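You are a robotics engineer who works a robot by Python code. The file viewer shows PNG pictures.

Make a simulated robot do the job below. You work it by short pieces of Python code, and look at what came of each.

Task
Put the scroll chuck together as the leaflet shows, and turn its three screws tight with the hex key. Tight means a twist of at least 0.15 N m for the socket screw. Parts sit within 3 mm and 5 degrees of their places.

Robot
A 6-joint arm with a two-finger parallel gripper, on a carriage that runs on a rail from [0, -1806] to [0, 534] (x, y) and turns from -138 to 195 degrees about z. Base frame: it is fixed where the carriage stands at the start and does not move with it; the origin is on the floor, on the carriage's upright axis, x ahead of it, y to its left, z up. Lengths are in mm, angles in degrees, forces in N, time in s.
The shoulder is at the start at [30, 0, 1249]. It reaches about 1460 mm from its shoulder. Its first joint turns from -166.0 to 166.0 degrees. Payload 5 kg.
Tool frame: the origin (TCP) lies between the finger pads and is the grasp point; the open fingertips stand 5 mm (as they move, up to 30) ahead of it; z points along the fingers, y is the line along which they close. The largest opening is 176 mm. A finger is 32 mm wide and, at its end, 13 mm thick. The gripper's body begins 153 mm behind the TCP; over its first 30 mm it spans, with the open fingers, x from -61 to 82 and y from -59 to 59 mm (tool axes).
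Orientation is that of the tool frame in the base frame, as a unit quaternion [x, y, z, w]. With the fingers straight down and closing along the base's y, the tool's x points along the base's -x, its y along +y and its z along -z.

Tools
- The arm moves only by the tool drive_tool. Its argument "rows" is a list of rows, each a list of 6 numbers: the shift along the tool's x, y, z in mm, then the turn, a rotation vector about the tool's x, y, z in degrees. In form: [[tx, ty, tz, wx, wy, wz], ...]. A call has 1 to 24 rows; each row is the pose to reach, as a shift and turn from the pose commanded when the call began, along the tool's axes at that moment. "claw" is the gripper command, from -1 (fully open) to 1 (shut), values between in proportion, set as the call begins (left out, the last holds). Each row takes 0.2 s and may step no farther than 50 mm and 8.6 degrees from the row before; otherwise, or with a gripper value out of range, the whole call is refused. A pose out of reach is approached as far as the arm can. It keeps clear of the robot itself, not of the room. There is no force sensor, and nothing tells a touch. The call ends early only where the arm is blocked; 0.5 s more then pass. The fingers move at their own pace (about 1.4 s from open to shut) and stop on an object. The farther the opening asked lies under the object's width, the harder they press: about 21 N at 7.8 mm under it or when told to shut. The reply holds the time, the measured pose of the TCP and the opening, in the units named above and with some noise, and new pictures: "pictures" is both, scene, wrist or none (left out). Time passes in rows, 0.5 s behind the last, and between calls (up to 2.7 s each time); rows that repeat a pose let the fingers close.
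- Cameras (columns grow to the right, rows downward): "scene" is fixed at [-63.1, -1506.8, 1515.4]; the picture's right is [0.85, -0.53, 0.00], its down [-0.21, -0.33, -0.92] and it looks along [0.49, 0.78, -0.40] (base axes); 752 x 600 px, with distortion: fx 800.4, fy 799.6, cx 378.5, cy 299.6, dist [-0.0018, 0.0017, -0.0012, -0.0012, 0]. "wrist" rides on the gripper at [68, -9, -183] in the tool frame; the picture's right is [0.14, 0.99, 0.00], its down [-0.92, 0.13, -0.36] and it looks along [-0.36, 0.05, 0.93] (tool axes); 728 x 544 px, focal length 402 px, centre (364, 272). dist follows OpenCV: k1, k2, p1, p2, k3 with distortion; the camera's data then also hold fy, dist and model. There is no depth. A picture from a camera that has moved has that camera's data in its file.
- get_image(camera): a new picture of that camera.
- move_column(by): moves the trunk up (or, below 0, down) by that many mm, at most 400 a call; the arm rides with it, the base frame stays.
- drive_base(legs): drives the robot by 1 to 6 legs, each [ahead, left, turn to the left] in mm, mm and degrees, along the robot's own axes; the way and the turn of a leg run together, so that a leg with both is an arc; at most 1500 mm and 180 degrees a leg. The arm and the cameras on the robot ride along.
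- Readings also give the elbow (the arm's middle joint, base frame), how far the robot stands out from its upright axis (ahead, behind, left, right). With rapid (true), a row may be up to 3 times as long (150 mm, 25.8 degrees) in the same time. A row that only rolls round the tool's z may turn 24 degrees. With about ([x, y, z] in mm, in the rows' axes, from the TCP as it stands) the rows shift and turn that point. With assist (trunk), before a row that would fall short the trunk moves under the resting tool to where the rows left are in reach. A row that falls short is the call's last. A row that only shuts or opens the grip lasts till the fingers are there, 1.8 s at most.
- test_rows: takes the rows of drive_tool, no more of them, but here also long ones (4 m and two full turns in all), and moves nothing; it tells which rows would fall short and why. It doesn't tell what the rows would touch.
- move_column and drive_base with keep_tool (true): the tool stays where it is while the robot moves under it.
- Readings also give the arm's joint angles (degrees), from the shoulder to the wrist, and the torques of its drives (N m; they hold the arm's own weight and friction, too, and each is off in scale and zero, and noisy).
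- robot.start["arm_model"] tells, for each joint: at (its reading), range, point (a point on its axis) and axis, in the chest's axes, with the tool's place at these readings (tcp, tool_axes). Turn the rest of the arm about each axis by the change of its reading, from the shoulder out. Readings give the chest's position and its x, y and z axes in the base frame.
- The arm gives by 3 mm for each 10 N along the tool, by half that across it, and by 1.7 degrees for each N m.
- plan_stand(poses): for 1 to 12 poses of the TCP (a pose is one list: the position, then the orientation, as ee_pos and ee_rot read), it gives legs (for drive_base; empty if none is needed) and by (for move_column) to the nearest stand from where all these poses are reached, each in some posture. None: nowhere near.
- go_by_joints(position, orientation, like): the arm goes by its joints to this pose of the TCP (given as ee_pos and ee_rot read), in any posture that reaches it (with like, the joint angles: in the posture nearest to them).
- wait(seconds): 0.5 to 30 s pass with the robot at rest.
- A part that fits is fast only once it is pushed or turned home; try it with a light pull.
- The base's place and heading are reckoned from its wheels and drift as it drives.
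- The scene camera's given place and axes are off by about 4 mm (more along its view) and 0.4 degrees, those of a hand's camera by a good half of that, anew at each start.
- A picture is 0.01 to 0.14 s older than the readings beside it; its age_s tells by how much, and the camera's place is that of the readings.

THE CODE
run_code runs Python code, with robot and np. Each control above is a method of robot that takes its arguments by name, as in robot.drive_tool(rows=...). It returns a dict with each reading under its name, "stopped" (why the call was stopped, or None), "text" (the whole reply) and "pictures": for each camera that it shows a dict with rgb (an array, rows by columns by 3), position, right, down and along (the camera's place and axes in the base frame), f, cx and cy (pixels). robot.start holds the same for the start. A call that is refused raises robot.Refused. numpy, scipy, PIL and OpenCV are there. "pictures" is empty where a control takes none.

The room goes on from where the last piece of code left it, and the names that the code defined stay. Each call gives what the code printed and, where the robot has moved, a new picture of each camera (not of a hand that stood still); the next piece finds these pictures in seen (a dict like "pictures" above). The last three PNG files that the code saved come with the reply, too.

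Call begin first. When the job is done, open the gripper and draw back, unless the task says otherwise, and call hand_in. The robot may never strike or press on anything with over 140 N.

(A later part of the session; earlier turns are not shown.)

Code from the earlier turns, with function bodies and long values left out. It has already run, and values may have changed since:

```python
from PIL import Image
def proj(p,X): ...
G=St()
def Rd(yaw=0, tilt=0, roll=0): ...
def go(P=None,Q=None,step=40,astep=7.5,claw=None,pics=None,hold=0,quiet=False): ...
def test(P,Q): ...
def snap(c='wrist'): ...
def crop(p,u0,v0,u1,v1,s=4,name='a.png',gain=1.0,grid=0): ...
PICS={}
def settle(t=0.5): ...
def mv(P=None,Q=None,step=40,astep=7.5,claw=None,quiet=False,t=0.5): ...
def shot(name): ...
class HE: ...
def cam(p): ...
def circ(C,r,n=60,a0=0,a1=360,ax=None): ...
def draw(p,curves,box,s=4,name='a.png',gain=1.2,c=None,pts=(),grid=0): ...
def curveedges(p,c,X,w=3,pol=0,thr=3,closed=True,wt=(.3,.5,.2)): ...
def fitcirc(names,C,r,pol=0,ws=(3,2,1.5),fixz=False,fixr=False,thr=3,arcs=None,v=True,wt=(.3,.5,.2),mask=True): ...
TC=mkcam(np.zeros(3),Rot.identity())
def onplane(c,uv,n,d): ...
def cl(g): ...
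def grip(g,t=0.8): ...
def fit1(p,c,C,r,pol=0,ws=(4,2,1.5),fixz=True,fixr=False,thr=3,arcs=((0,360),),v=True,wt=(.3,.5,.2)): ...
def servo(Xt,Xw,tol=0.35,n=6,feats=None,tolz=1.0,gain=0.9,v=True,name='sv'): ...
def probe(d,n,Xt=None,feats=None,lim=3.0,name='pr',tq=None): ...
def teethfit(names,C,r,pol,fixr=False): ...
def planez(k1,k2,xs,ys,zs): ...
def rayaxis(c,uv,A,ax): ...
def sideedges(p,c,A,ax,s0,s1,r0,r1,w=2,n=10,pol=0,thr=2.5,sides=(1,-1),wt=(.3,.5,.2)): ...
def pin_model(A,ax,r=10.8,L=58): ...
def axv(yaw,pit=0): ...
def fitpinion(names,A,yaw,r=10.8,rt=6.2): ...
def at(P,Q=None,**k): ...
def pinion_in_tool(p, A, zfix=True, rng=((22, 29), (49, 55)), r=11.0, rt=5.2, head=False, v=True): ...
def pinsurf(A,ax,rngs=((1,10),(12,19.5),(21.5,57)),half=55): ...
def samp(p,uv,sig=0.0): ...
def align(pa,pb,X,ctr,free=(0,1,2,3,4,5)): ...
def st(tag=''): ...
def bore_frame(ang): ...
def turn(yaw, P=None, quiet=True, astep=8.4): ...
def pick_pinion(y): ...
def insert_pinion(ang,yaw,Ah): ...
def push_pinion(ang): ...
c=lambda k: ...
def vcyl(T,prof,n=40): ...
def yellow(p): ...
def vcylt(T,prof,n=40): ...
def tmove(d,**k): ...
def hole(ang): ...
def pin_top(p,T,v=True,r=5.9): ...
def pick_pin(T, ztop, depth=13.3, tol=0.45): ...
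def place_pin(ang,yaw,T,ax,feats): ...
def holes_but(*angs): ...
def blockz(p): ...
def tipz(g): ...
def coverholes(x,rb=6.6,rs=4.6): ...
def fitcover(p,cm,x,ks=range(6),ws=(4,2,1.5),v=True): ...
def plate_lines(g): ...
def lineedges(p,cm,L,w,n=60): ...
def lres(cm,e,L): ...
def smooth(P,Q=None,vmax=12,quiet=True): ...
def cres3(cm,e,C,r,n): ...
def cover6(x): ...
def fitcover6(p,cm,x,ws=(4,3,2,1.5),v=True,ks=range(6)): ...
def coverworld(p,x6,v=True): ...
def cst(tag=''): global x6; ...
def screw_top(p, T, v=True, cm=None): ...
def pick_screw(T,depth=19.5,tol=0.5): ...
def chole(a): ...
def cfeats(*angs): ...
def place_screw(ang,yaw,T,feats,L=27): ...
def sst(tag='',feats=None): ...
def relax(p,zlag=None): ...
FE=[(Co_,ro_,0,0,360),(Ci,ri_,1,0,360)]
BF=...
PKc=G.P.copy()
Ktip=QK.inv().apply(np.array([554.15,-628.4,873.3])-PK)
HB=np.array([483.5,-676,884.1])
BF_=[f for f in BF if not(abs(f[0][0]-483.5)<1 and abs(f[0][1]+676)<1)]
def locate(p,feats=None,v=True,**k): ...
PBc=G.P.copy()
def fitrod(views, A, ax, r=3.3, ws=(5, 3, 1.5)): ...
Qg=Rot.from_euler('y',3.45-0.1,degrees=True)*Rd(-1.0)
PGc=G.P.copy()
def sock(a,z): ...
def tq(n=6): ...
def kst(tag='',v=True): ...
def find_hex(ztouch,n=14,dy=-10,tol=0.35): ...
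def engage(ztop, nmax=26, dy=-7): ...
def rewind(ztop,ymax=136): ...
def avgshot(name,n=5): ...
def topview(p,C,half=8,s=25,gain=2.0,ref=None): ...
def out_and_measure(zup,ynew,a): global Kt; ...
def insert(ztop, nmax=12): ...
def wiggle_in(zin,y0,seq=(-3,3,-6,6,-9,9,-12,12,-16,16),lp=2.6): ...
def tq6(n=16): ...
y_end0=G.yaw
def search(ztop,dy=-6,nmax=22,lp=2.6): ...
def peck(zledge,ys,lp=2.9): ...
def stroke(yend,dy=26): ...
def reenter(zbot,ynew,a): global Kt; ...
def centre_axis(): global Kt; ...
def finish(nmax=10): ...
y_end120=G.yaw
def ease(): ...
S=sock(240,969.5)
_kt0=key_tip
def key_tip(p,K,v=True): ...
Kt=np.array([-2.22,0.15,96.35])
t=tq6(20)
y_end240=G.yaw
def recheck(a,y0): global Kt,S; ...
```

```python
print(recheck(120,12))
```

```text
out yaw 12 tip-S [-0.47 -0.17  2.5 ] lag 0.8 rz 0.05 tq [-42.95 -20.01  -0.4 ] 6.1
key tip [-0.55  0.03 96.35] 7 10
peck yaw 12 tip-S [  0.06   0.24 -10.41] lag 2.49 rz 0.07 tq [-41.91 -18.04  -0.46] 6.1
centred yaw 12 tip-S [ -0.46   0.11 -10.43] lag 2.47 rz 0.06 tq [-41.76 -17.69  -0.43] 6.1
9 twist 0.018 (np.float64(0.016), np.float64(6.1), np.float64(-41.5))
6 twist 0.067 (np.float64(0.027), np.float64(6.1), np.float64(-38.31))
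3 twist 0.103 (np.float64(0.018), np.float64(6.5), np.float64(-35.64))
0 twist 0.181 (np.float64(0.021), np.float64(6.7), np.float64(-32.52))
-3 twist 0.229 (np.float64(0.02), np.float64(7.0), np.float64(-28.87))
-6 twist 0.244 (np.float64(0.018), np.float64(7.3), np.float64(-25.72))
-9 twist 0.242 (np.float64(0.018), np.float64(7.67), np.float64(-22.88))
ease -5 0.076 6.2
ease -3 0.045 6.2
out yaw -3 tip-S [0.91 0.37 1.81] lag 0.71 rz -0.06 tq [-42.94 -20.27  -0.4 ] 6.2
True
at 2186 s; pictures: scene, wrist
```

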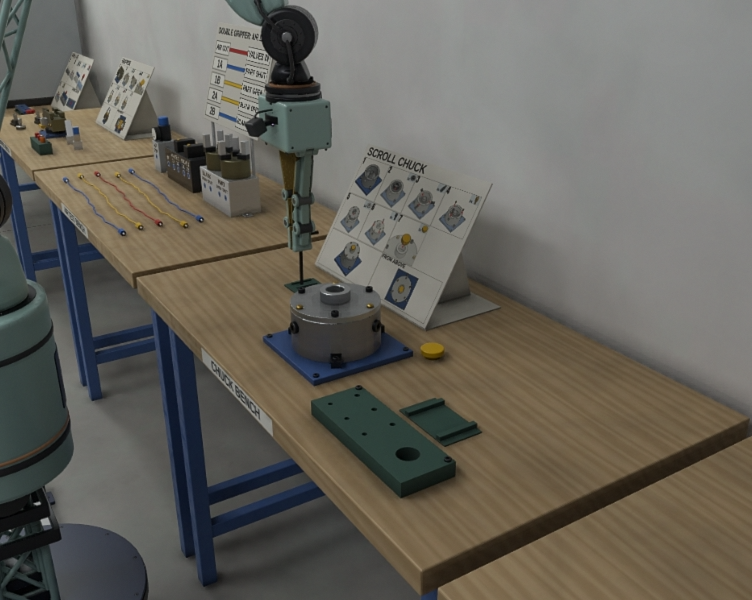

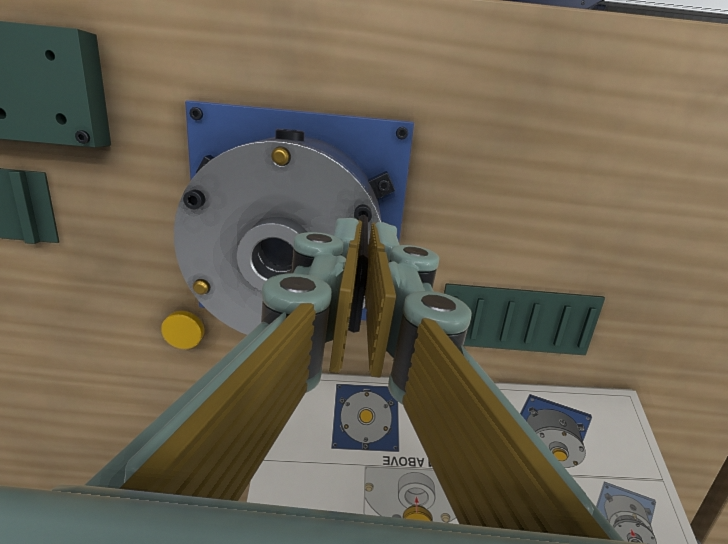

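```python
mv(G.P+[0,0,1102-G.P[2]],quiet=True)
turn(0,[HB[0]+10,-560,1102])
at([HB[0]+10,-560,1030],quiet=True)
p=avgshot('kt'); Kt=key_tip(p,[-0.6,0,95.4])
at([HB[0],HB[1],HB[2]+95.4+25],quiet=True)
p=shot('hb'); P,Q=locate(p,BF); print(P+Q.apply(Kt)-HB)
print(list(PICS.keys()))
print(BF, BF_)
```

```text
key tip [-0.05 -0.04 95.4 ] 0 10
loc [ 482.39 -675.31 1004.06] d [-0.13  0.35 -0.56 -0.03 -0.03 -0.04] sd [0.16 0.15 0.11] n 7 [] mad 0.12 vs cmd [-3.11 -0.21  0.26] [-0.05  0.08 -0.07]
[-1.2   0.57 24.56]
['c0', 't0', 't', 'c1', 'c2', 'c3', 'c4', 'c5', 'c6', 'c7', 'p0', 'p1', 's0', 'm0', 'm1', 'm2', 'm3', 'm4', 'd0', 'd1', 'd2', 'd3', 'd4', 'd5', 'd6', 'd7', 'd8', 'd9', 'd10', 'd11', 'f-1', 'f-0.5', 'f0', 'f0.3', 'f0.6', 'f0.8', 'f0.9', 'f1', 's1', 's2', 's3', 's4', 's5', 'sv', 'pr', 's6', 's7', 's8', 's9', 'p2', 'p3', 'p4', 'g0', 'g1', 'g2', 'g3', 'st', 'g4', 'g5', 'g6', 'h0', 'h1', 'g1b', 'g7', 'g8', 'top3', 'b0', 'b1', 'b2', 'b3', 'b4', 'k0', 'k1', 'k2', 'k3', 'k4', 'e0', 'e1', 'e2', 'v0', 'v1', 'v2', 'v3', 'v4', 'v5', 'v6', 'w0', 'w1', 'r0', 'r1', 'r2', 'y0', 'y1', 'y2', 'bl0', 'bl1', 'ky0', 'ky1', 'ky2', 'ky3', 'ky4', 'ky5', 'ky6', 'ky7', 'ky8', 'kg0', 'kg1', 'kg2', 'so0', 'so120', 'so240', 'kg3', 'kg4', 'kt', 't1', 'hb']
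[(array([ 435.4, -676. ,  884.1]), 3.8, 1, 0, 360), (array([ 435.4, -626. ,  884.1]), 3.8, 1, 0, 360), (array([ 435.4, -576. ,  884.1]), 3.8, 1, 0, 360), (array([ 483.5, -676. ,  884.1]), 4.45, 1, 0, 360), (array([ 483.5, -626. ,  884.1]), 4.45, 1, 0, 360), (array([ 483.5, -576. ,  884.1]), 4.45, 1, 0, 360), (array([ 459.45, -751.  ,  884.1 ]), 17, 1, 0, 360)] [(array([ 435.4, -676. ,  884.1]), 3.8, 1, 0, 360), (array([ 435.4, -626. ,  884.1]), 3.8, 1, 0, 360), (array([ 435.4, -576. ,  884.1]), 3.8, 1, 0, 360), (array([ 483.5, -626. ,  884.1]), 4.45, 1, 0, 360), (array([ 483.5, -576. ,  884.1]), 4.45, 1, 0, 360), (array([ 459.45, -751.  ,  884.1 ]), 17, 1, 0, 360)]
at 2193 s; pictures: scene, wrist
```

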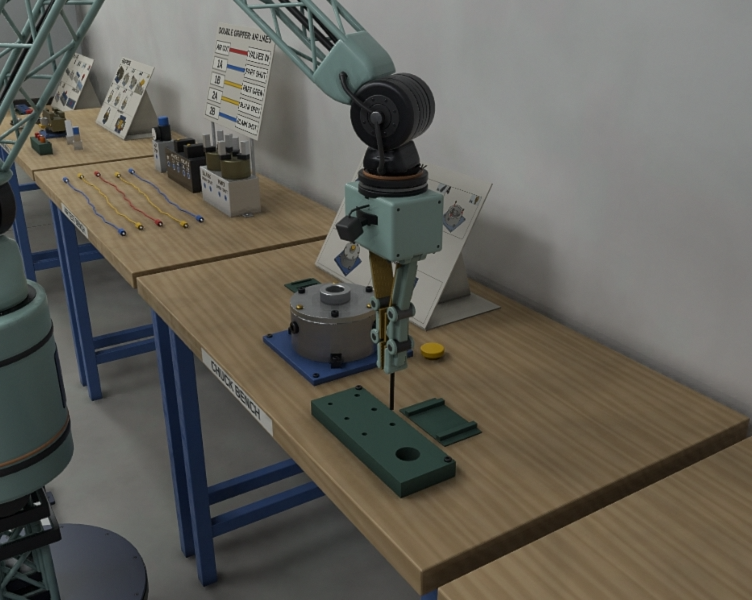

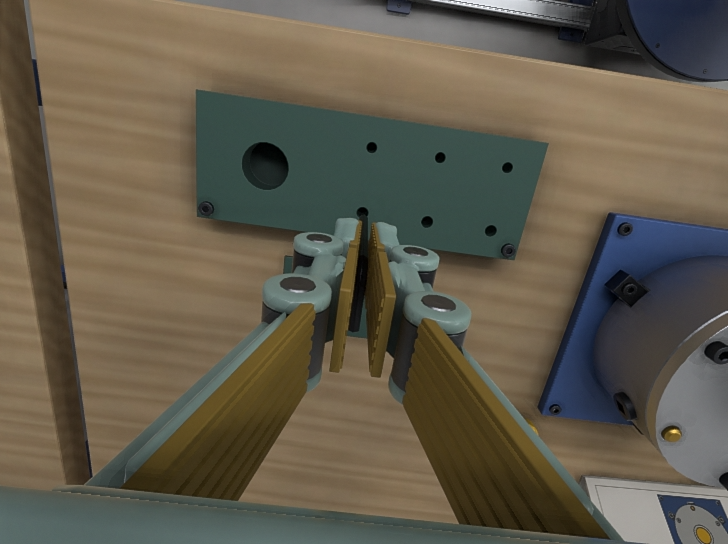

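```python
P0=G.P.copy()
mv(G.P+[-95,0,0],quiet=True)
p=avgshot('kt'); 
for x0 in (-2,-1,0,1): _kt0(p,[x0,0,95.4])
Kt=key_tip(p,[-0.6,0,95.4])
u,v=proj(TC,Kt); crop(p,u-30,v-20,u+30,v+40,12,'a.png',gain=1.3)
mv(P0,quiet=True)
```

```text
key tip [-0.49  0.01 95.4 ] 7 10
key tip [-0.47  0.01 95.4 ] 7 10
key tip [-0.44  0.   95.4 ] 7 10
key tip [-0.44  0.   95.4 ] 7 10
key tip [-0.44  0.   95.4 ] 7 10
at 2196 s; pictures: scene, wrist, a.png
```

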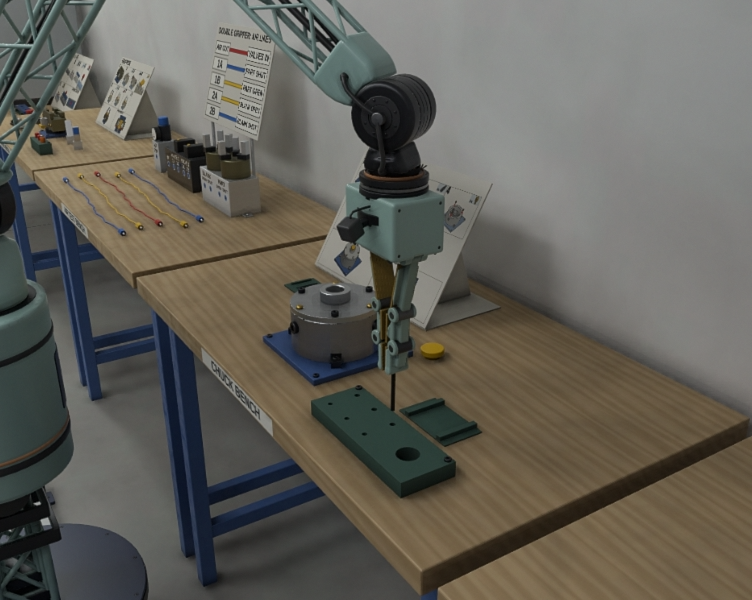

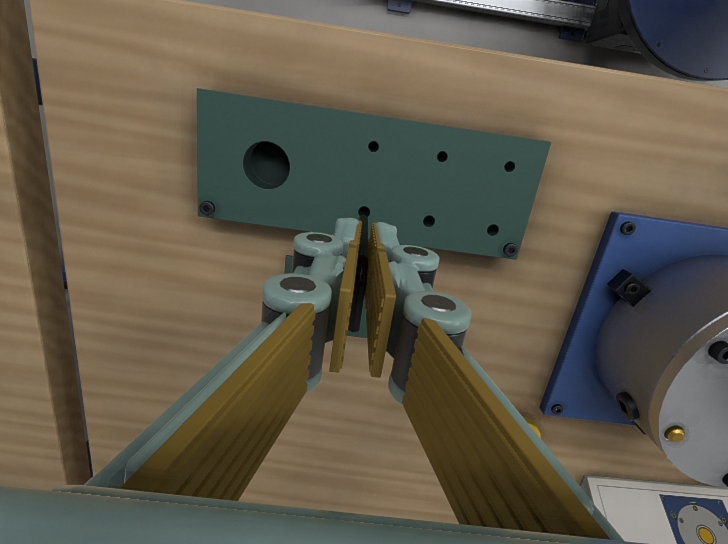

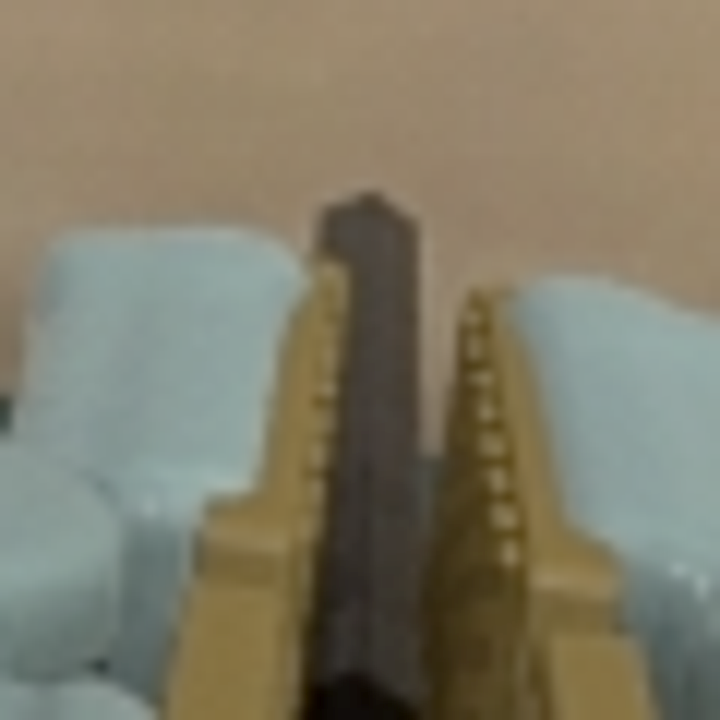

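```python
mv(G.P+[0,0,-20],step=10,quiet=True)
servo(Kt,HB+[0,0,2],tol=0.4,tolz=1.2,n=6,gain=0.7,feats=BF_)
probe([0,0,-2],11,Xt=Kt,feats=BF_,lim=1.8)
```

```text
servo 0 err [-0.26  0.81 -1.87] rerr [-0.06  0.09 -0.14] cmd [ 485.5 -675.1  983.8]
servo 1 err [ 0.57  0.29 -0.81] rerr [-0.06  0.08 -0.12] cmd [ 485.32 -674.53  982.49]
servo 2 err [-0.82  0.02 -0.7 ] rerr [-0.07  0.08 -0.13] cmd [ 485.72 -674.33  981.92]
servo 3 err [ 0.11 -0.53  0.4 ] rerr [-0.05  0.05 -0.13] cmd [ 485.14 -674.31  981.92]
servo 4 err [ 0.63  0.32 -0.52] rerr [-0.08  0.06 -0.13] cmd [ 485.22 -674.68  981.92]
servo 5 err [ 0.11 -0.51 -0.47] rerr [-0.06  0.1  -0.11] cmd [ 485.66 -674.46  981.92]
0 X [ 483.3  -675.46  884.92] lag 0.4 rerr [-0.09  0.05 -0.13] tq [ -0.62 -65.43 -21.53   0.37   0.25  -0.38] 6.2
1 X [ 483.29 -675.49  882.4 ] lag -0.13 rerr [-0.1   0.08 -0.14] tq [  0.35 -67.03 -21.79   0.38   0.22  -0.46] 6.2
2 X [ 482.93 -676.44  880.31] lag -0.21 rerr [-0.05 -0.02 -0.13] tq [ -0.36 -65.45 -21.17   0.25   0.47  -0.32] 6.2
3 X [ 483.05 -676.04  878.42] lag -0.11 rerr [-0.1   0.08 -0.13] tq [ -0.75 -66.07 -21.59   0.38   0.14  -0.24] 6.2
4 X [ 483.01 -676.    876.8 ] lag 0.28 rerr [-0.08  0.07 -0.12] tq [ -1.3  -65.4  -22.14   0.28   0.11  -0.42] 6.2
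5 X [ 482.99 -676.02  874.65] lag 0.12 rerr [-0.1   0.1  -0.13] tq [ -1.3  -65.73 -21.33   0.28   0.33  -0.27] 6.2
6 X [ 483.79 -676.54  871.65] lag -0.87 rerr [-0.06  0.1  -0.12] tq [ -0.72 -65.64 -21.76   0.44  -0.02  -0.41] 6.2
7 X [ 483.73 -676.52  869.98] lag -0.54 rerr [-0.05  0.07 -0.13] tq [  0.07 -66.26 -21.52   0.45   0.2   -0.39] 6.2
8 X [ 483.65 -676.47  868.44] lag -0.08 rerr [-0.08  0.08 -0.12] tq [ -0.26 -67.   -20.95   0.46   0.21  -0.36] 6.2
9 X [ 483.67 -676.49  866.28] lag -0.25 rerr [-0.09  0.07 -0.12] tq [ -0.55 -66.78 -21.97   0.36   0.31  -0.41] 6.2
10 X [ 483.65 -676.49  865.22] lag 0.69 rerr [-0.04  0.06 -0.12] tq [ -0.33 -65.53 -20.72   0.39   0.46  -0.42] 6.2
at 2213 s; pictures: scene, wrist
```

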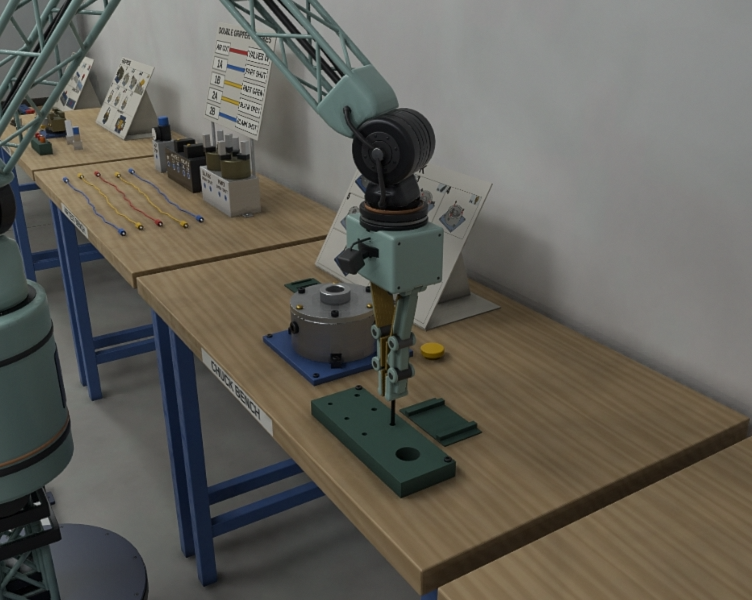

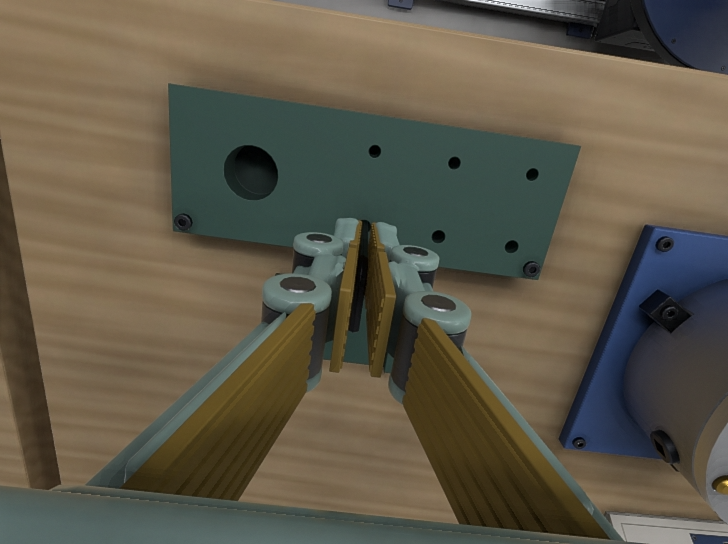

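```python
probe([0,0,-0.8],3,Xt=Kt,feats=BF_,lim=1.0)
mv(G.P+[3,0,0],step=1.5,quiet=True)
p=shot('rel0'); P,Q=locate(p,BF_)
grip(24,1.5) if False else None
for n in ['ky0','ky1','ky2','ky3','ky4','ky5','ky6','ky7','ky8','kg0','kg1','kg2']:
    q=PICS[n]; print(n,q['Pc'].round(1),q['Qc'].as_quat().round(3),q.get('Pf'),q.get('gap'))
```

```text
0 X [ 483.84 -676.11  863.63] lag -0.09 rerr [-0.07  0.1  -0.12] tq [ -1.19 -65.91 -20.66   0.41   0.11  -0.42] 6.2
1 X [ 483.82 -676.13  862.54] lag -0.38 rerr [-0.08  0.08 -0.13] tq [ -0.75 -66.49 -21.2    0.1    0.23  -0.35] 6.2
2 X [ 483.81 -676.15  862.25] lag 0.13 rerr [-0.08  0.06 -0.13] tq [ -1.72 -64.86 -19.06   0.38   0.15  -0.46] 6.2
loc [ 485.73 -675.42  957.71] d [-0.51  0.25 -0.76 -0.02 -0.03 -0.04] sd [0.1  0.09 0.08] n 6 [] mad 0.09 vs cmd [-2.93 -0.97  0.19] [-0.07  0.26 -0.13]
ky0 [ 555.8 -696.5  913.3] [ 0.65  0.65  0.27 -0.27] [ 554.26 -697.55  912.18] 19.9
ky1 [ 555.8 -695.9  895.9] [ 0.65  0.65  0.27 -0.27] [ 554.2  -697.71  895.51] 19.9
ky2 [ 555.8 -695.9  895.9] [ 0.65  0.65  0.27 -0.27] [ 554.2  -697.69  895.47] 7.1
ky3 [ 555.8 -695.9  920.9] [ 0.65  0.65  0.27 -0.27] [ 554.16 -698.09  919.99] 7.1
ky4 [ 485.4 -653.1  967.8] [ 0.65  0.65 -0.27  0.27] [ 484.   -653.77  966.83] 7.1
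ky5 [ 485.5 -653.   933. ] [ 0.65  0.65 -0.27  0.27] [ 484.08 -654.32  932.84] 30.4
ky6 [ 485.5 -624.7  961.2] [ 0.65  0.65 -0.27  0.27] [ 484.08 -625.66  960.02] 30.4
ky7 [ 492.  -689.1  999.3] [ 0.71  0.71  0.   -0.  ] [ 489.67 -688.86  998.46] 60.5
ky8 [ 486.  -675.1 1004.3] [0. 1. 0. 0.] [ 483.92 -676.9  1003.94] 60.4
kg0 [ 490.7 -674.5  960.6] [ 0.01  1.   -0.   -0.03] [ 488.94 -675.84  959.77] 6.1
kg1 [ 492.7 -674.5  995.6] [ 0.01  1.   -0.   -0.03] None 6.1
kg2 [ 492.7 -674.5 1100. ] [ 0.  1.  0. -0.] None 6.1
at 2217 s; pictures: scene, wrist
```

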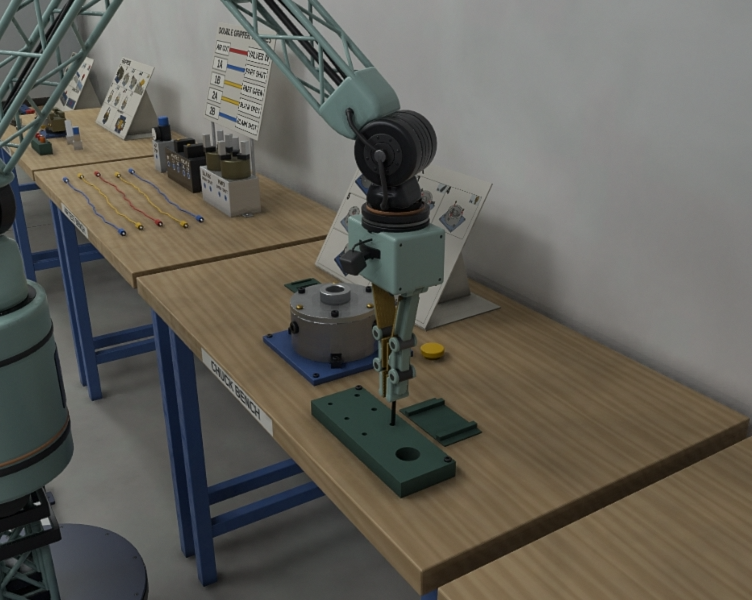

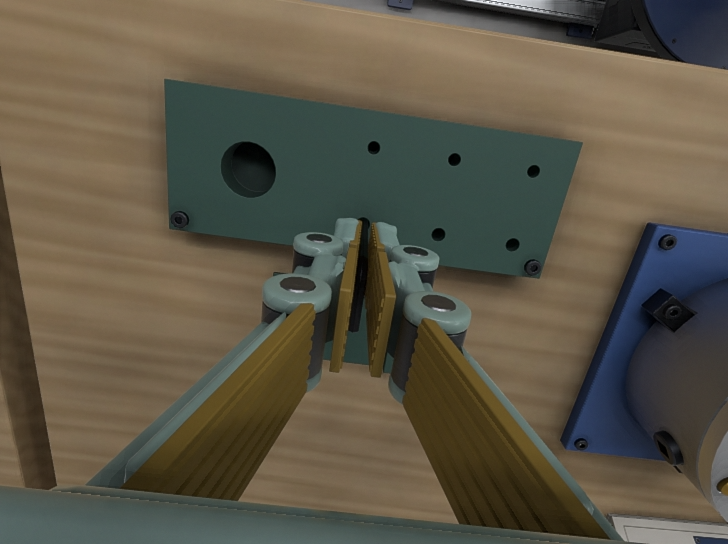

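```python
mv(G.P+[1.5,0,0.5],quiet=True)
grip(30,1.2)
mv(G.P+[0,0,50],step=15,quiet=True)
p=avgshot('rel1'); locate(p,BF_)
turn(-90)
mv([485.5,-600,1005],Rd(-90,45),quiet=True)
mv([485.5,-624.7,961.2],step=15,quiet=True)
p=avgshot('ky6b'); locate(p,BF_)
a=crop(PICS['ky6'],280,60,460,330,3,None,gain=1.4); b=crop(p,280,60,460,330,3,None,gain=1.4)
Image.fromarray(np.hstack([a,b])).save('a.png')
```

```text
gap 30.0
loc [ 486.65 -676.65 1007.52] d [-0.6   0.49 -0.82 -0.04 -0.01 -0.01] sd [0.17 0.16 0.11] n 6 [] mad 0.15 vs cmd [-3.51 -2.19 -0.51] [-0.03  0.33 -0.12]
loc [ 482.88 -624.35  961.55] d [ 0.36  0.48 -1.03 -0.03 -0.05  0.11] sd [0.08 0.1  0.13] n 6 [] mad 0.12 vs cmd [-2.62  0.35  0.35] [ 0.16  0.07 -0.05]
at 2228 s; pictures: scene, wrist, a.png
```

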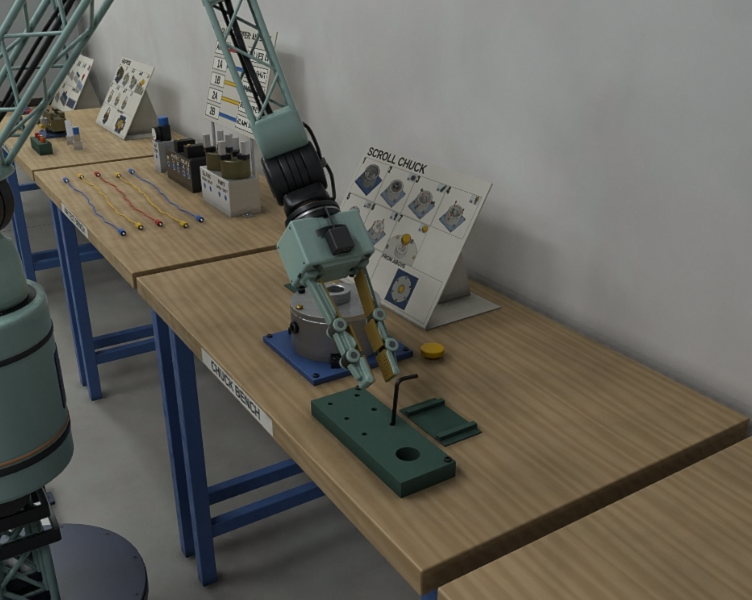

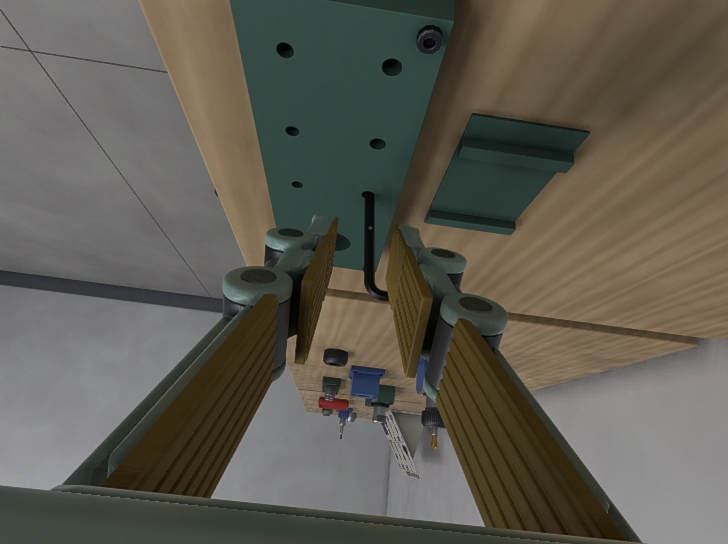

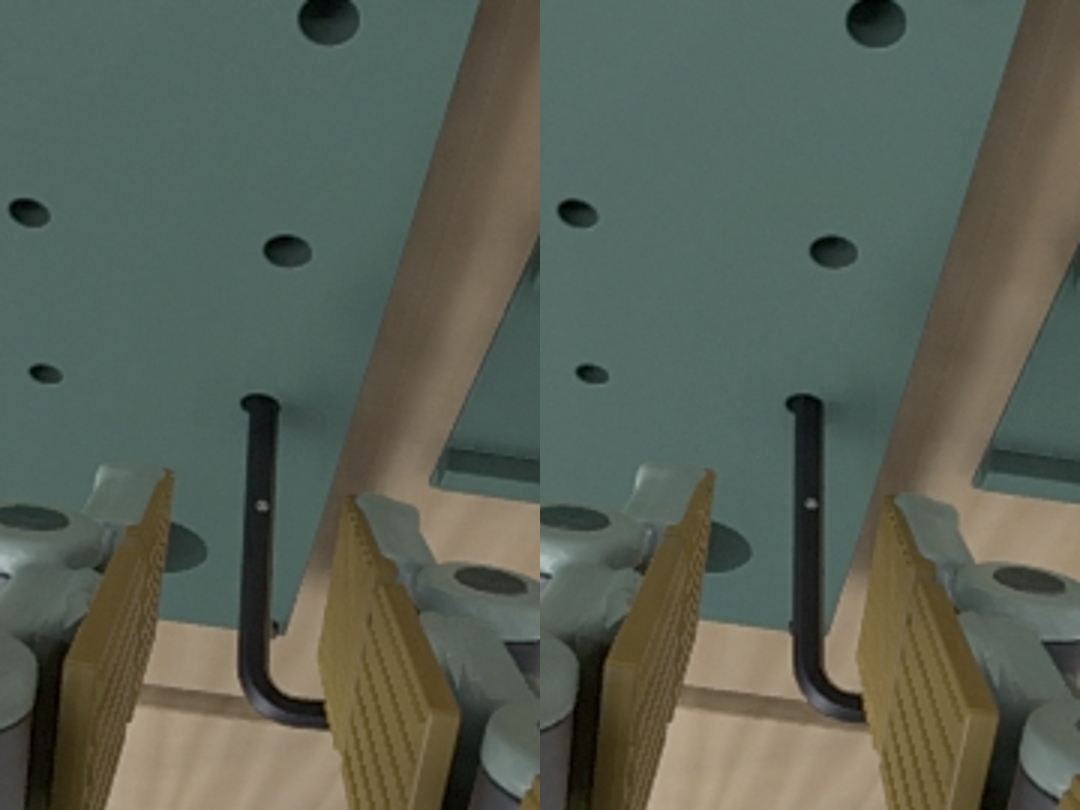

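```python
mv(PBc+[0.8,0,0],step=10,quiet=True)
servo([0,0,0],[484.0,-654.3,932.9],tol=0.5,tolz=0.8,n=5,gain=0.7,feats=BF_)
grip(12,0.8)
go(claw=1.0,hold=0,quiet=True); settle(1.5); print(G.last['finger_gap'])
p=shot('ky5c'); locate(p,BF_)
mv(G.P+[0,0,12],step=4,quiet=True); mv(G.P+[0,0,23],step=8,quiet=True)
p=avgshot('ky4b'); locate(p,BF_); print(G.last['finger_gap'])
a=crop(PICS['ky4'],290,130,450,370,3,None,gain=1.4); b=crop(p,290,130,450,370,3,None,gain=1.4)
Image.fromarray(np.hstack([a,b])).save('a.png')
```

```text
servo 0 err [-0.87 -0.86  0.59] rerr [ 0.13  0.08 -0.07] cmd [ 486.34 -653.03  932.95]
servo 1 err [-0.36 -0.06 -0.49] rerr [ 0.16  0.07 -0.07] cmd [ 485.73 -653.63  933.37]
gap 12.1
7.3
loc [ 484.36 -654.3   933.3 ] d [-0.53 -0.13 -0.48  0.04  0.01  0.05] sd [0.05 0.08 0.09] n 5 [] mad 0.16 vs cmd [-1.37 -0.67 -0.07] [ 0.21  0.1  -0.11]
loc [ 484.52 -655.19  968.12] d [-0.6  -0.98 -0.67  0.08  0.05 -0.  ] sd [0.1  0.14 0.18] n 4 [] mad 0.16 vs cmd [-1.21 -1.56 -0.25] [ 0.17  0.13 -0.14]
7.3
at 2237 s; pictures: scene, wrist, a.png
```

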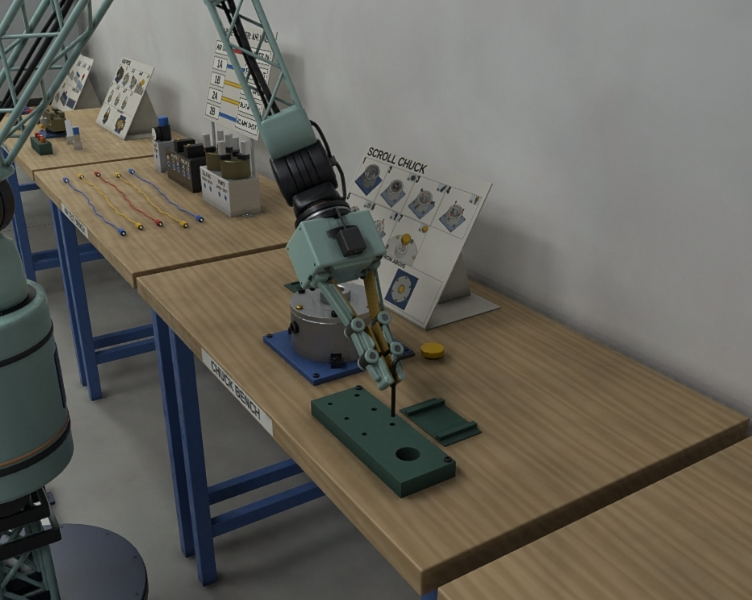

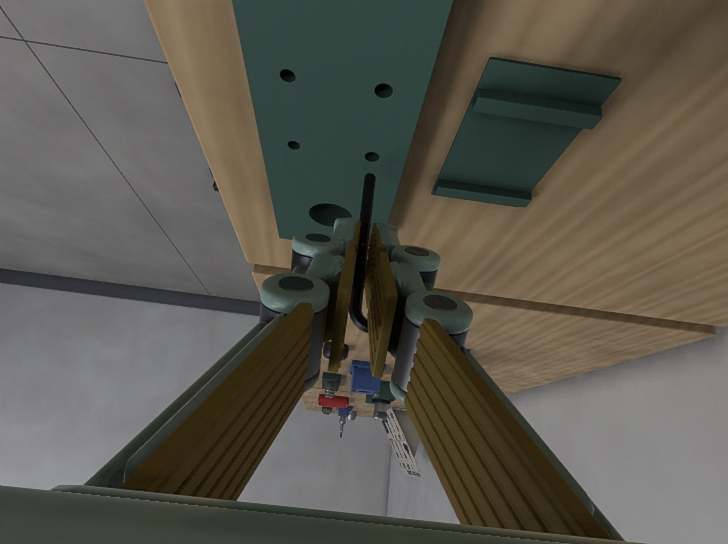

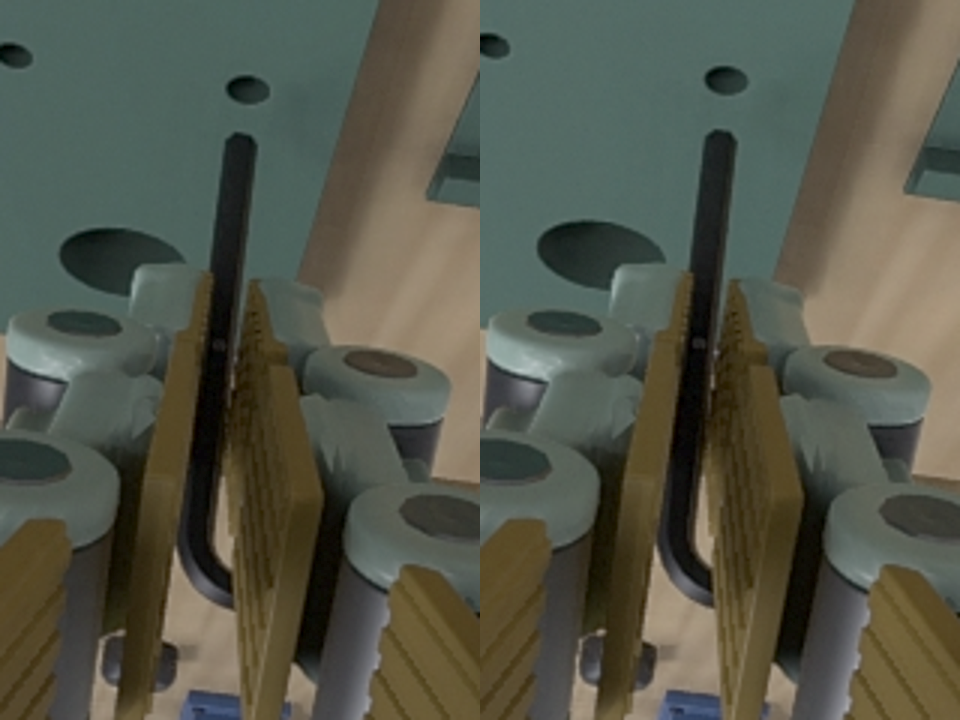

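```python
mv([520,-680,1020],quiet=True)
mv([555.8,-695.9,1020],Rd(-90,0),astep=6,quiet=True)
mv([555.8,-695.9,990],Rd(-90,-45),astep=6,quiet=True)
mv([555.8,-695.9,920.9],step=15,quiet=True)
p=avgshot('ky3b'); locate(p,BF); print(G.last['finger_gap'])
a=crop(PICS['ky3'],270,130,470,370,3,None,gain=1.4); b=crop(p,270,130,470,370,3,None,gain=1.4)
Image.fromarray(np.hstack([a,b])).save('a.png')
```

```text
loc [ 553.78 -697.16  920.34] d [ 0.43 -0.08 -0.64 -0.06  0.01 -0.06] sd [0.06 0.06 0.14] n 7 [] mad 0.1 vs cmd [-2.02 -1.26 -0.56] [-0.18  0.06  0.06]
7.3
at 2246 s; pictures: scene, wrist, a.png
```

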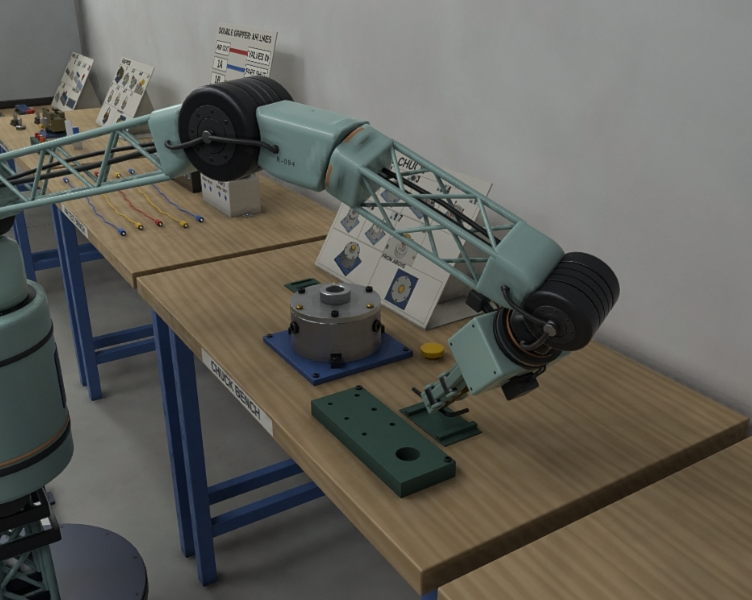

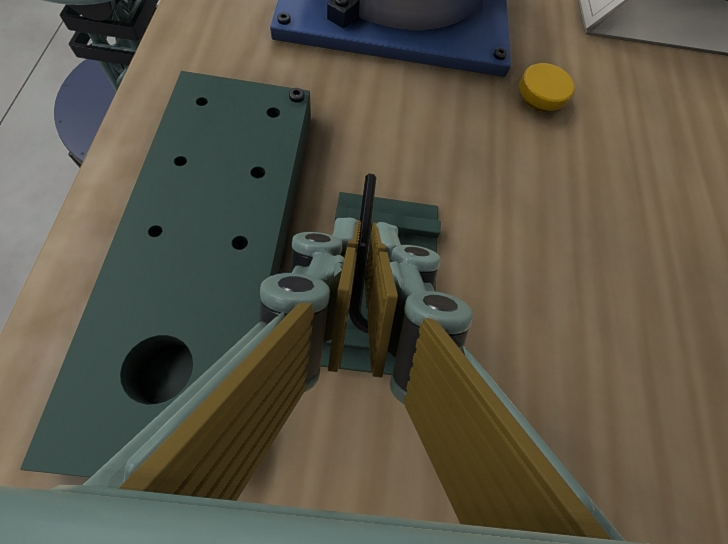

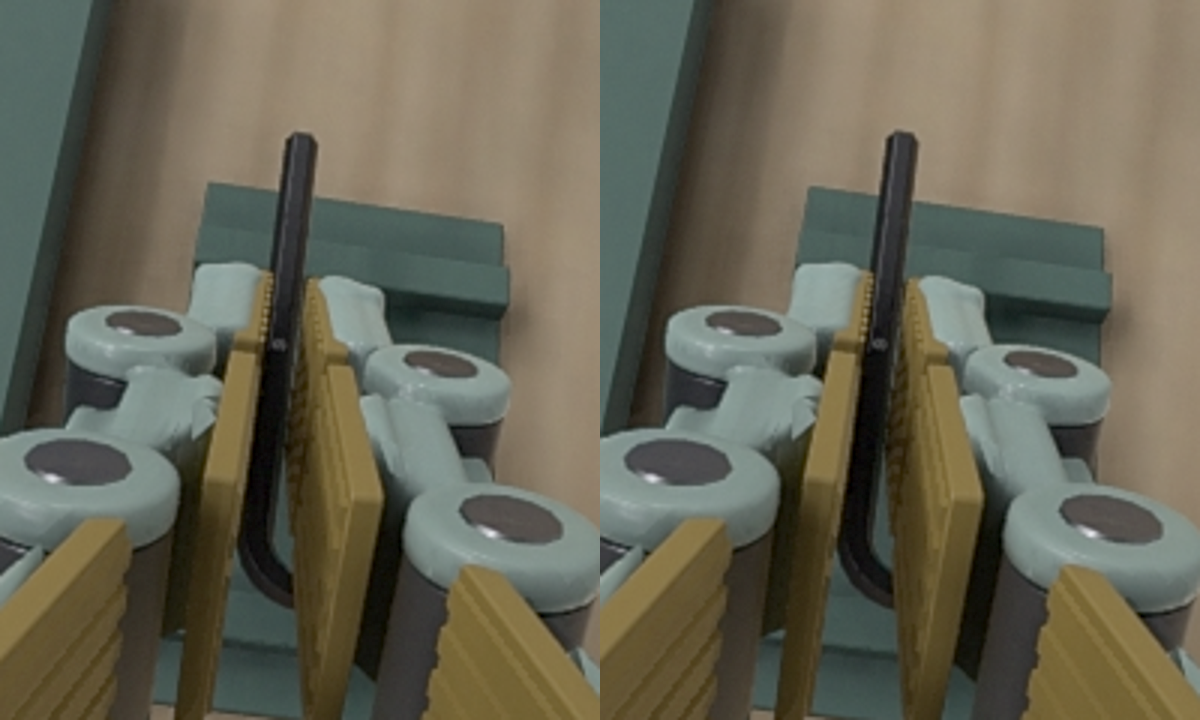

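```python
mv(PKc+[0,0,4],step=6,quiet=True)
servo([0,0,0],[554.2,-697.7,898],tol=0.6,tolz=0.8,n=4,gain=0.7,feats=BF)
probe([0,0,-1.0],3,feats=BF,lim=1.2)
grip(20,1.2)
p=shot('ky1b'); locate(p,BF)
mv([555.8,-696.5,913.3],step=6,quiet=True)
p=avgshot('ky0b'); locate(p,BF)
a=crop(PICS['ky0'],270,100,470,370,3,None,gain=1.4); b=crop(p,270,100,470,370,3,None,gain=1.4)
Image.fromarray(np.hstack([a,b])).save('a.png')
```

```text
servo 0 err [ 0.42 -0.83 -1.75] rerr [-0.17  0.07  0.06] cmd [ 555.75 -695.86  899.87]
servo 1 err [ 0.39 -0.82 -0.17] rerr [-0.15  0.07  0.05] cmd [ 556.05 -696.44  898.64]
servo 2 err [ 0.05  0.55 -0.11] rerr [-0.18  0.09  0.06] cmd [ 556.32 -697.01  898.64]
0 X [ 554.18 -698.17  896.95] lag -0.69 rerr [-0.17  0.1   0.07] tq [ -0.26 -87.06 -22.16   1.16   3.58  -0.37] 7.3
1 X [ 554.19 -698.26  896.29] lag -0.35 rerr [-0.22  0.    0.06] tq [ -0.37 -85.38 -21.65   1.05   3.1   -0.4 ] 7.3
2 X [ 554.21 -698.3   895.79] lag 0.15 rerr [-0.21 -0.02  0.08] tq [ -0.45 -84.53 -22.6    0.98   3.02  -0.35] 7.3
gap 20.1
loc [ 554.2  -698.32  895.42] d [ 0.17  0.62 -0.6   0.03  0.05 -0.06] sd [0.04 0.04 0.12] n 7 [] mad 0.1 vs cmd [-2.12 -1.31 -0.21] [-0.2  -0.02  0.07]
loc [ 554.25 -698.08  912.84] d [ 0.03 -1.01 -1.08 -0.04  0.03 -0.07] sd [0.06 0.05 0.13] n 7 [] mad 0.08 vs cmd [-1.55 -1.58 -0.46] [-0.23  0.01  0.08]
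at 2256 s; pictures: scene, wrist, a.png
```

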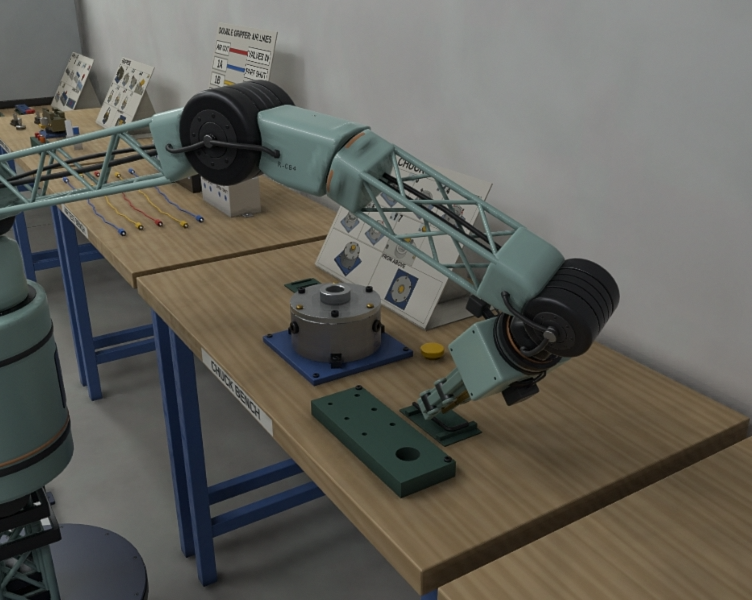

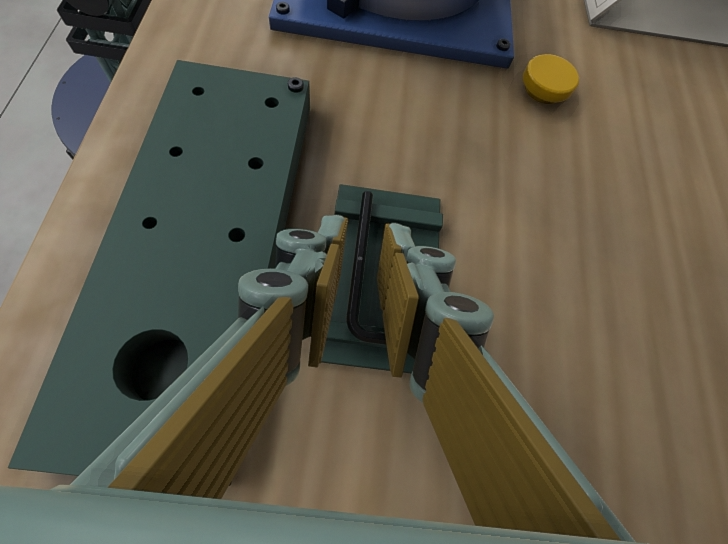

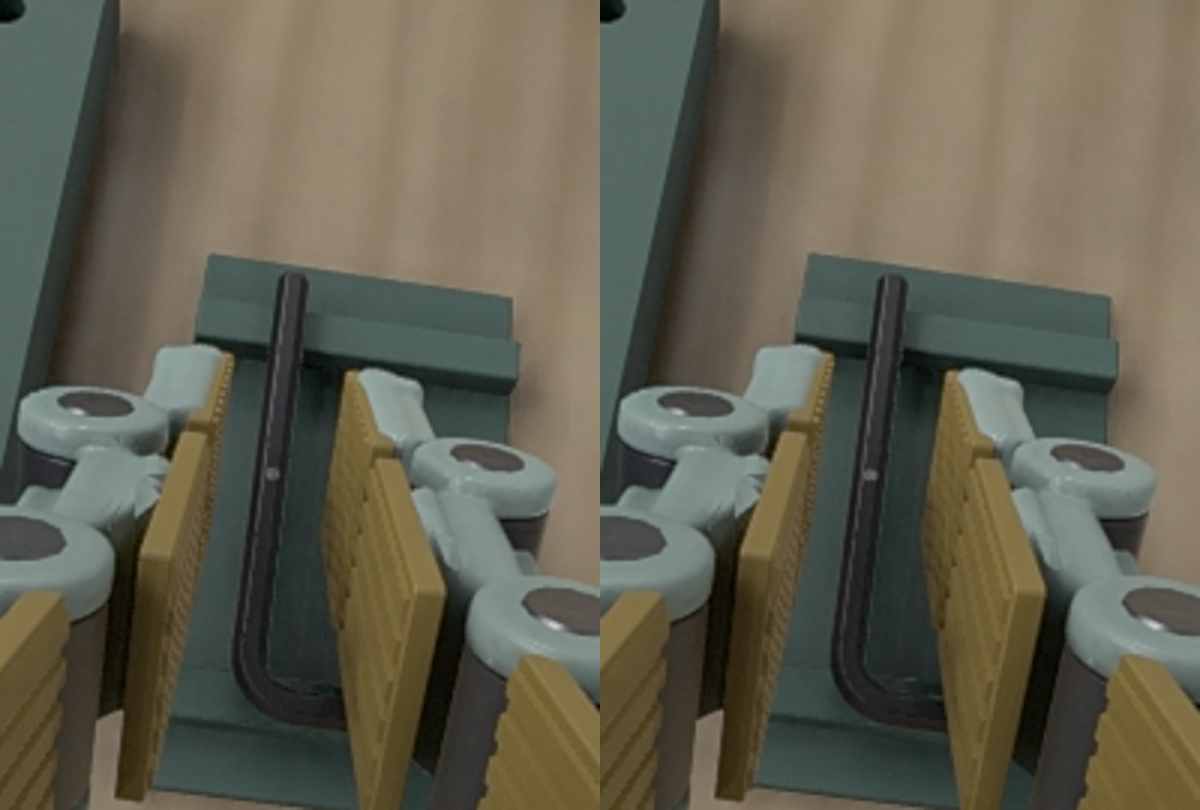

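```python
mv([555.8,-696.5,960],step=15,quiet=True)
print(test([640,-640,940],Rd(-90,-45)))
mv([645,-620,935],quiet=True); grip(70,1.0)
p=avgshot('cp0'); locate(p,[])
u,v=proj(cam(p),np.array([683,-497,873.])); a=crop(p,u-50,v-50,u+50,v+50,6,None,gain=1.2)
s=snap('scene') 
s=s if s is not None else seen['scene']
b=crop(s,410,330,460,380,12,None)
Image.fromarray(np.hstack([a,b])).save('a.png')
```

```text
every row is in reach
{'stopped': None, 'text': 'every row is in reach', 'every row is in reach': '', 'pictures': {}}
gap 69.8
loc [ 645.21 -621.55  936.16] d [ 0.1  -0.    0.15  0.01  0.   -0.02] sd [0.24 0.8  0.34] n 0 [22, 21] mad 0.05 vs cmd [ 0.21 -1.55  1.16] [ 0.07 -0.   -0.06]
at 2262 s; pictures: scene, wrist, a.png
```

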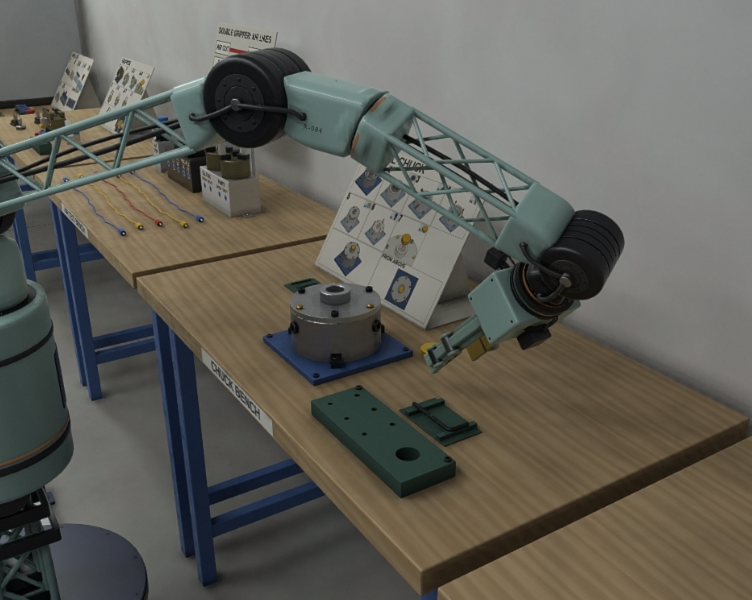

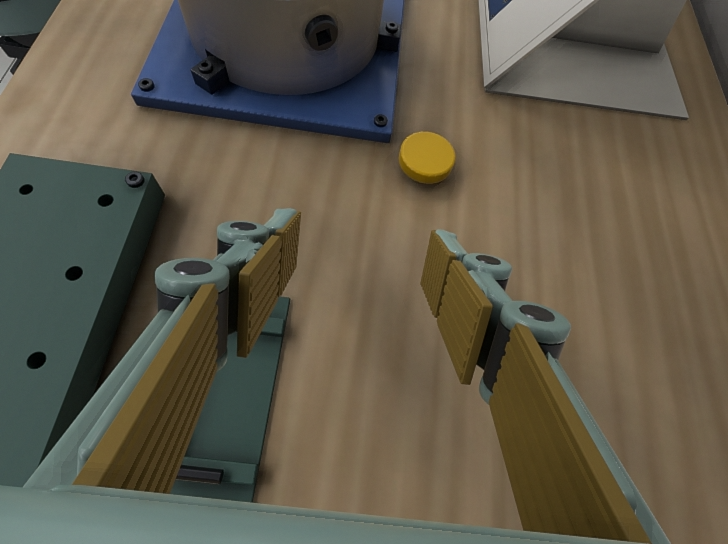

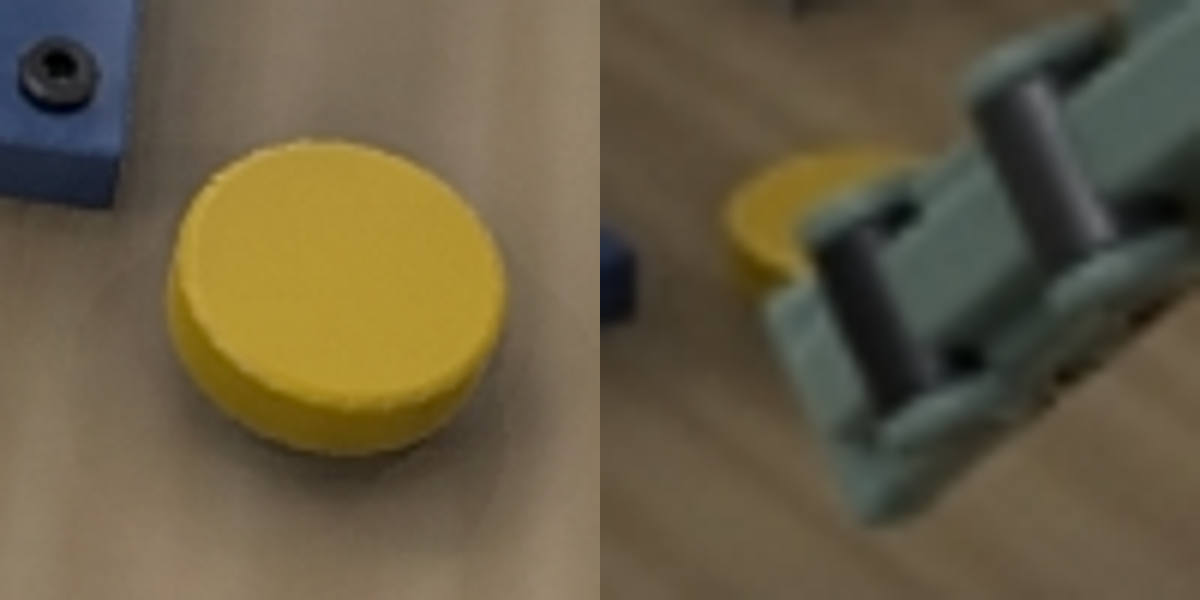

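```python
mv([645,-600,1010],Rd(-90,0),quiet=True); G.yaw=-90
turn(-45,[683,-497,1010]); 
s=snap('scene'); s=s if s is not None else seen['scene']
p=avgshot('cp1'); locate(p,FE)
at([683,-497,950],step=15,quiet=True)
p=avgshot('cp2'); locate(p,FE)
wt=(0.7,0.5,-1.2)
C,r=fit1(p,cam(p),[683,-497,879],20,wt=wt,ws=(6,3,1.5),arcs=((-45+30-180,-45+150-180),) if False else ((0,360),))
u,v=proj(cam(p),C); a=draw(p,[circ(C,r)],(u-50,v-50,u+50,v+50),6,None)
b=crop(s,410,330,460,380,12,None)
Image.fromarray(np.hstack([a,b])).save('a.png')
```

```text
loc [ 683.91 -497.51 1007.38] d [ 0.36 -0.06 -2.12  0.15  0.07 -0.  ] sd [0.13 0.16 0.46] n 1 [28, 27] mad 0.09 vs cmd [-1.09 -1.41 -1.92] [ 0.4   0.01 -0.05]
loc [ 683.29 -497.95  947.23] d [-0.21 -0.   -2.35  0.1   0.03  0.  ] sd [0.1  0.11 0.36] n 1 [24, 23] mad 0.06 vs cmd [-1.71 -1.85 -2.07] [ 0.3  -0.08 -0.04]
C [ 686.71 -493.32  879.  ] r 20.45 mad 0.13 90
at 2268 s; pictures: scene, wrist, a.png
```

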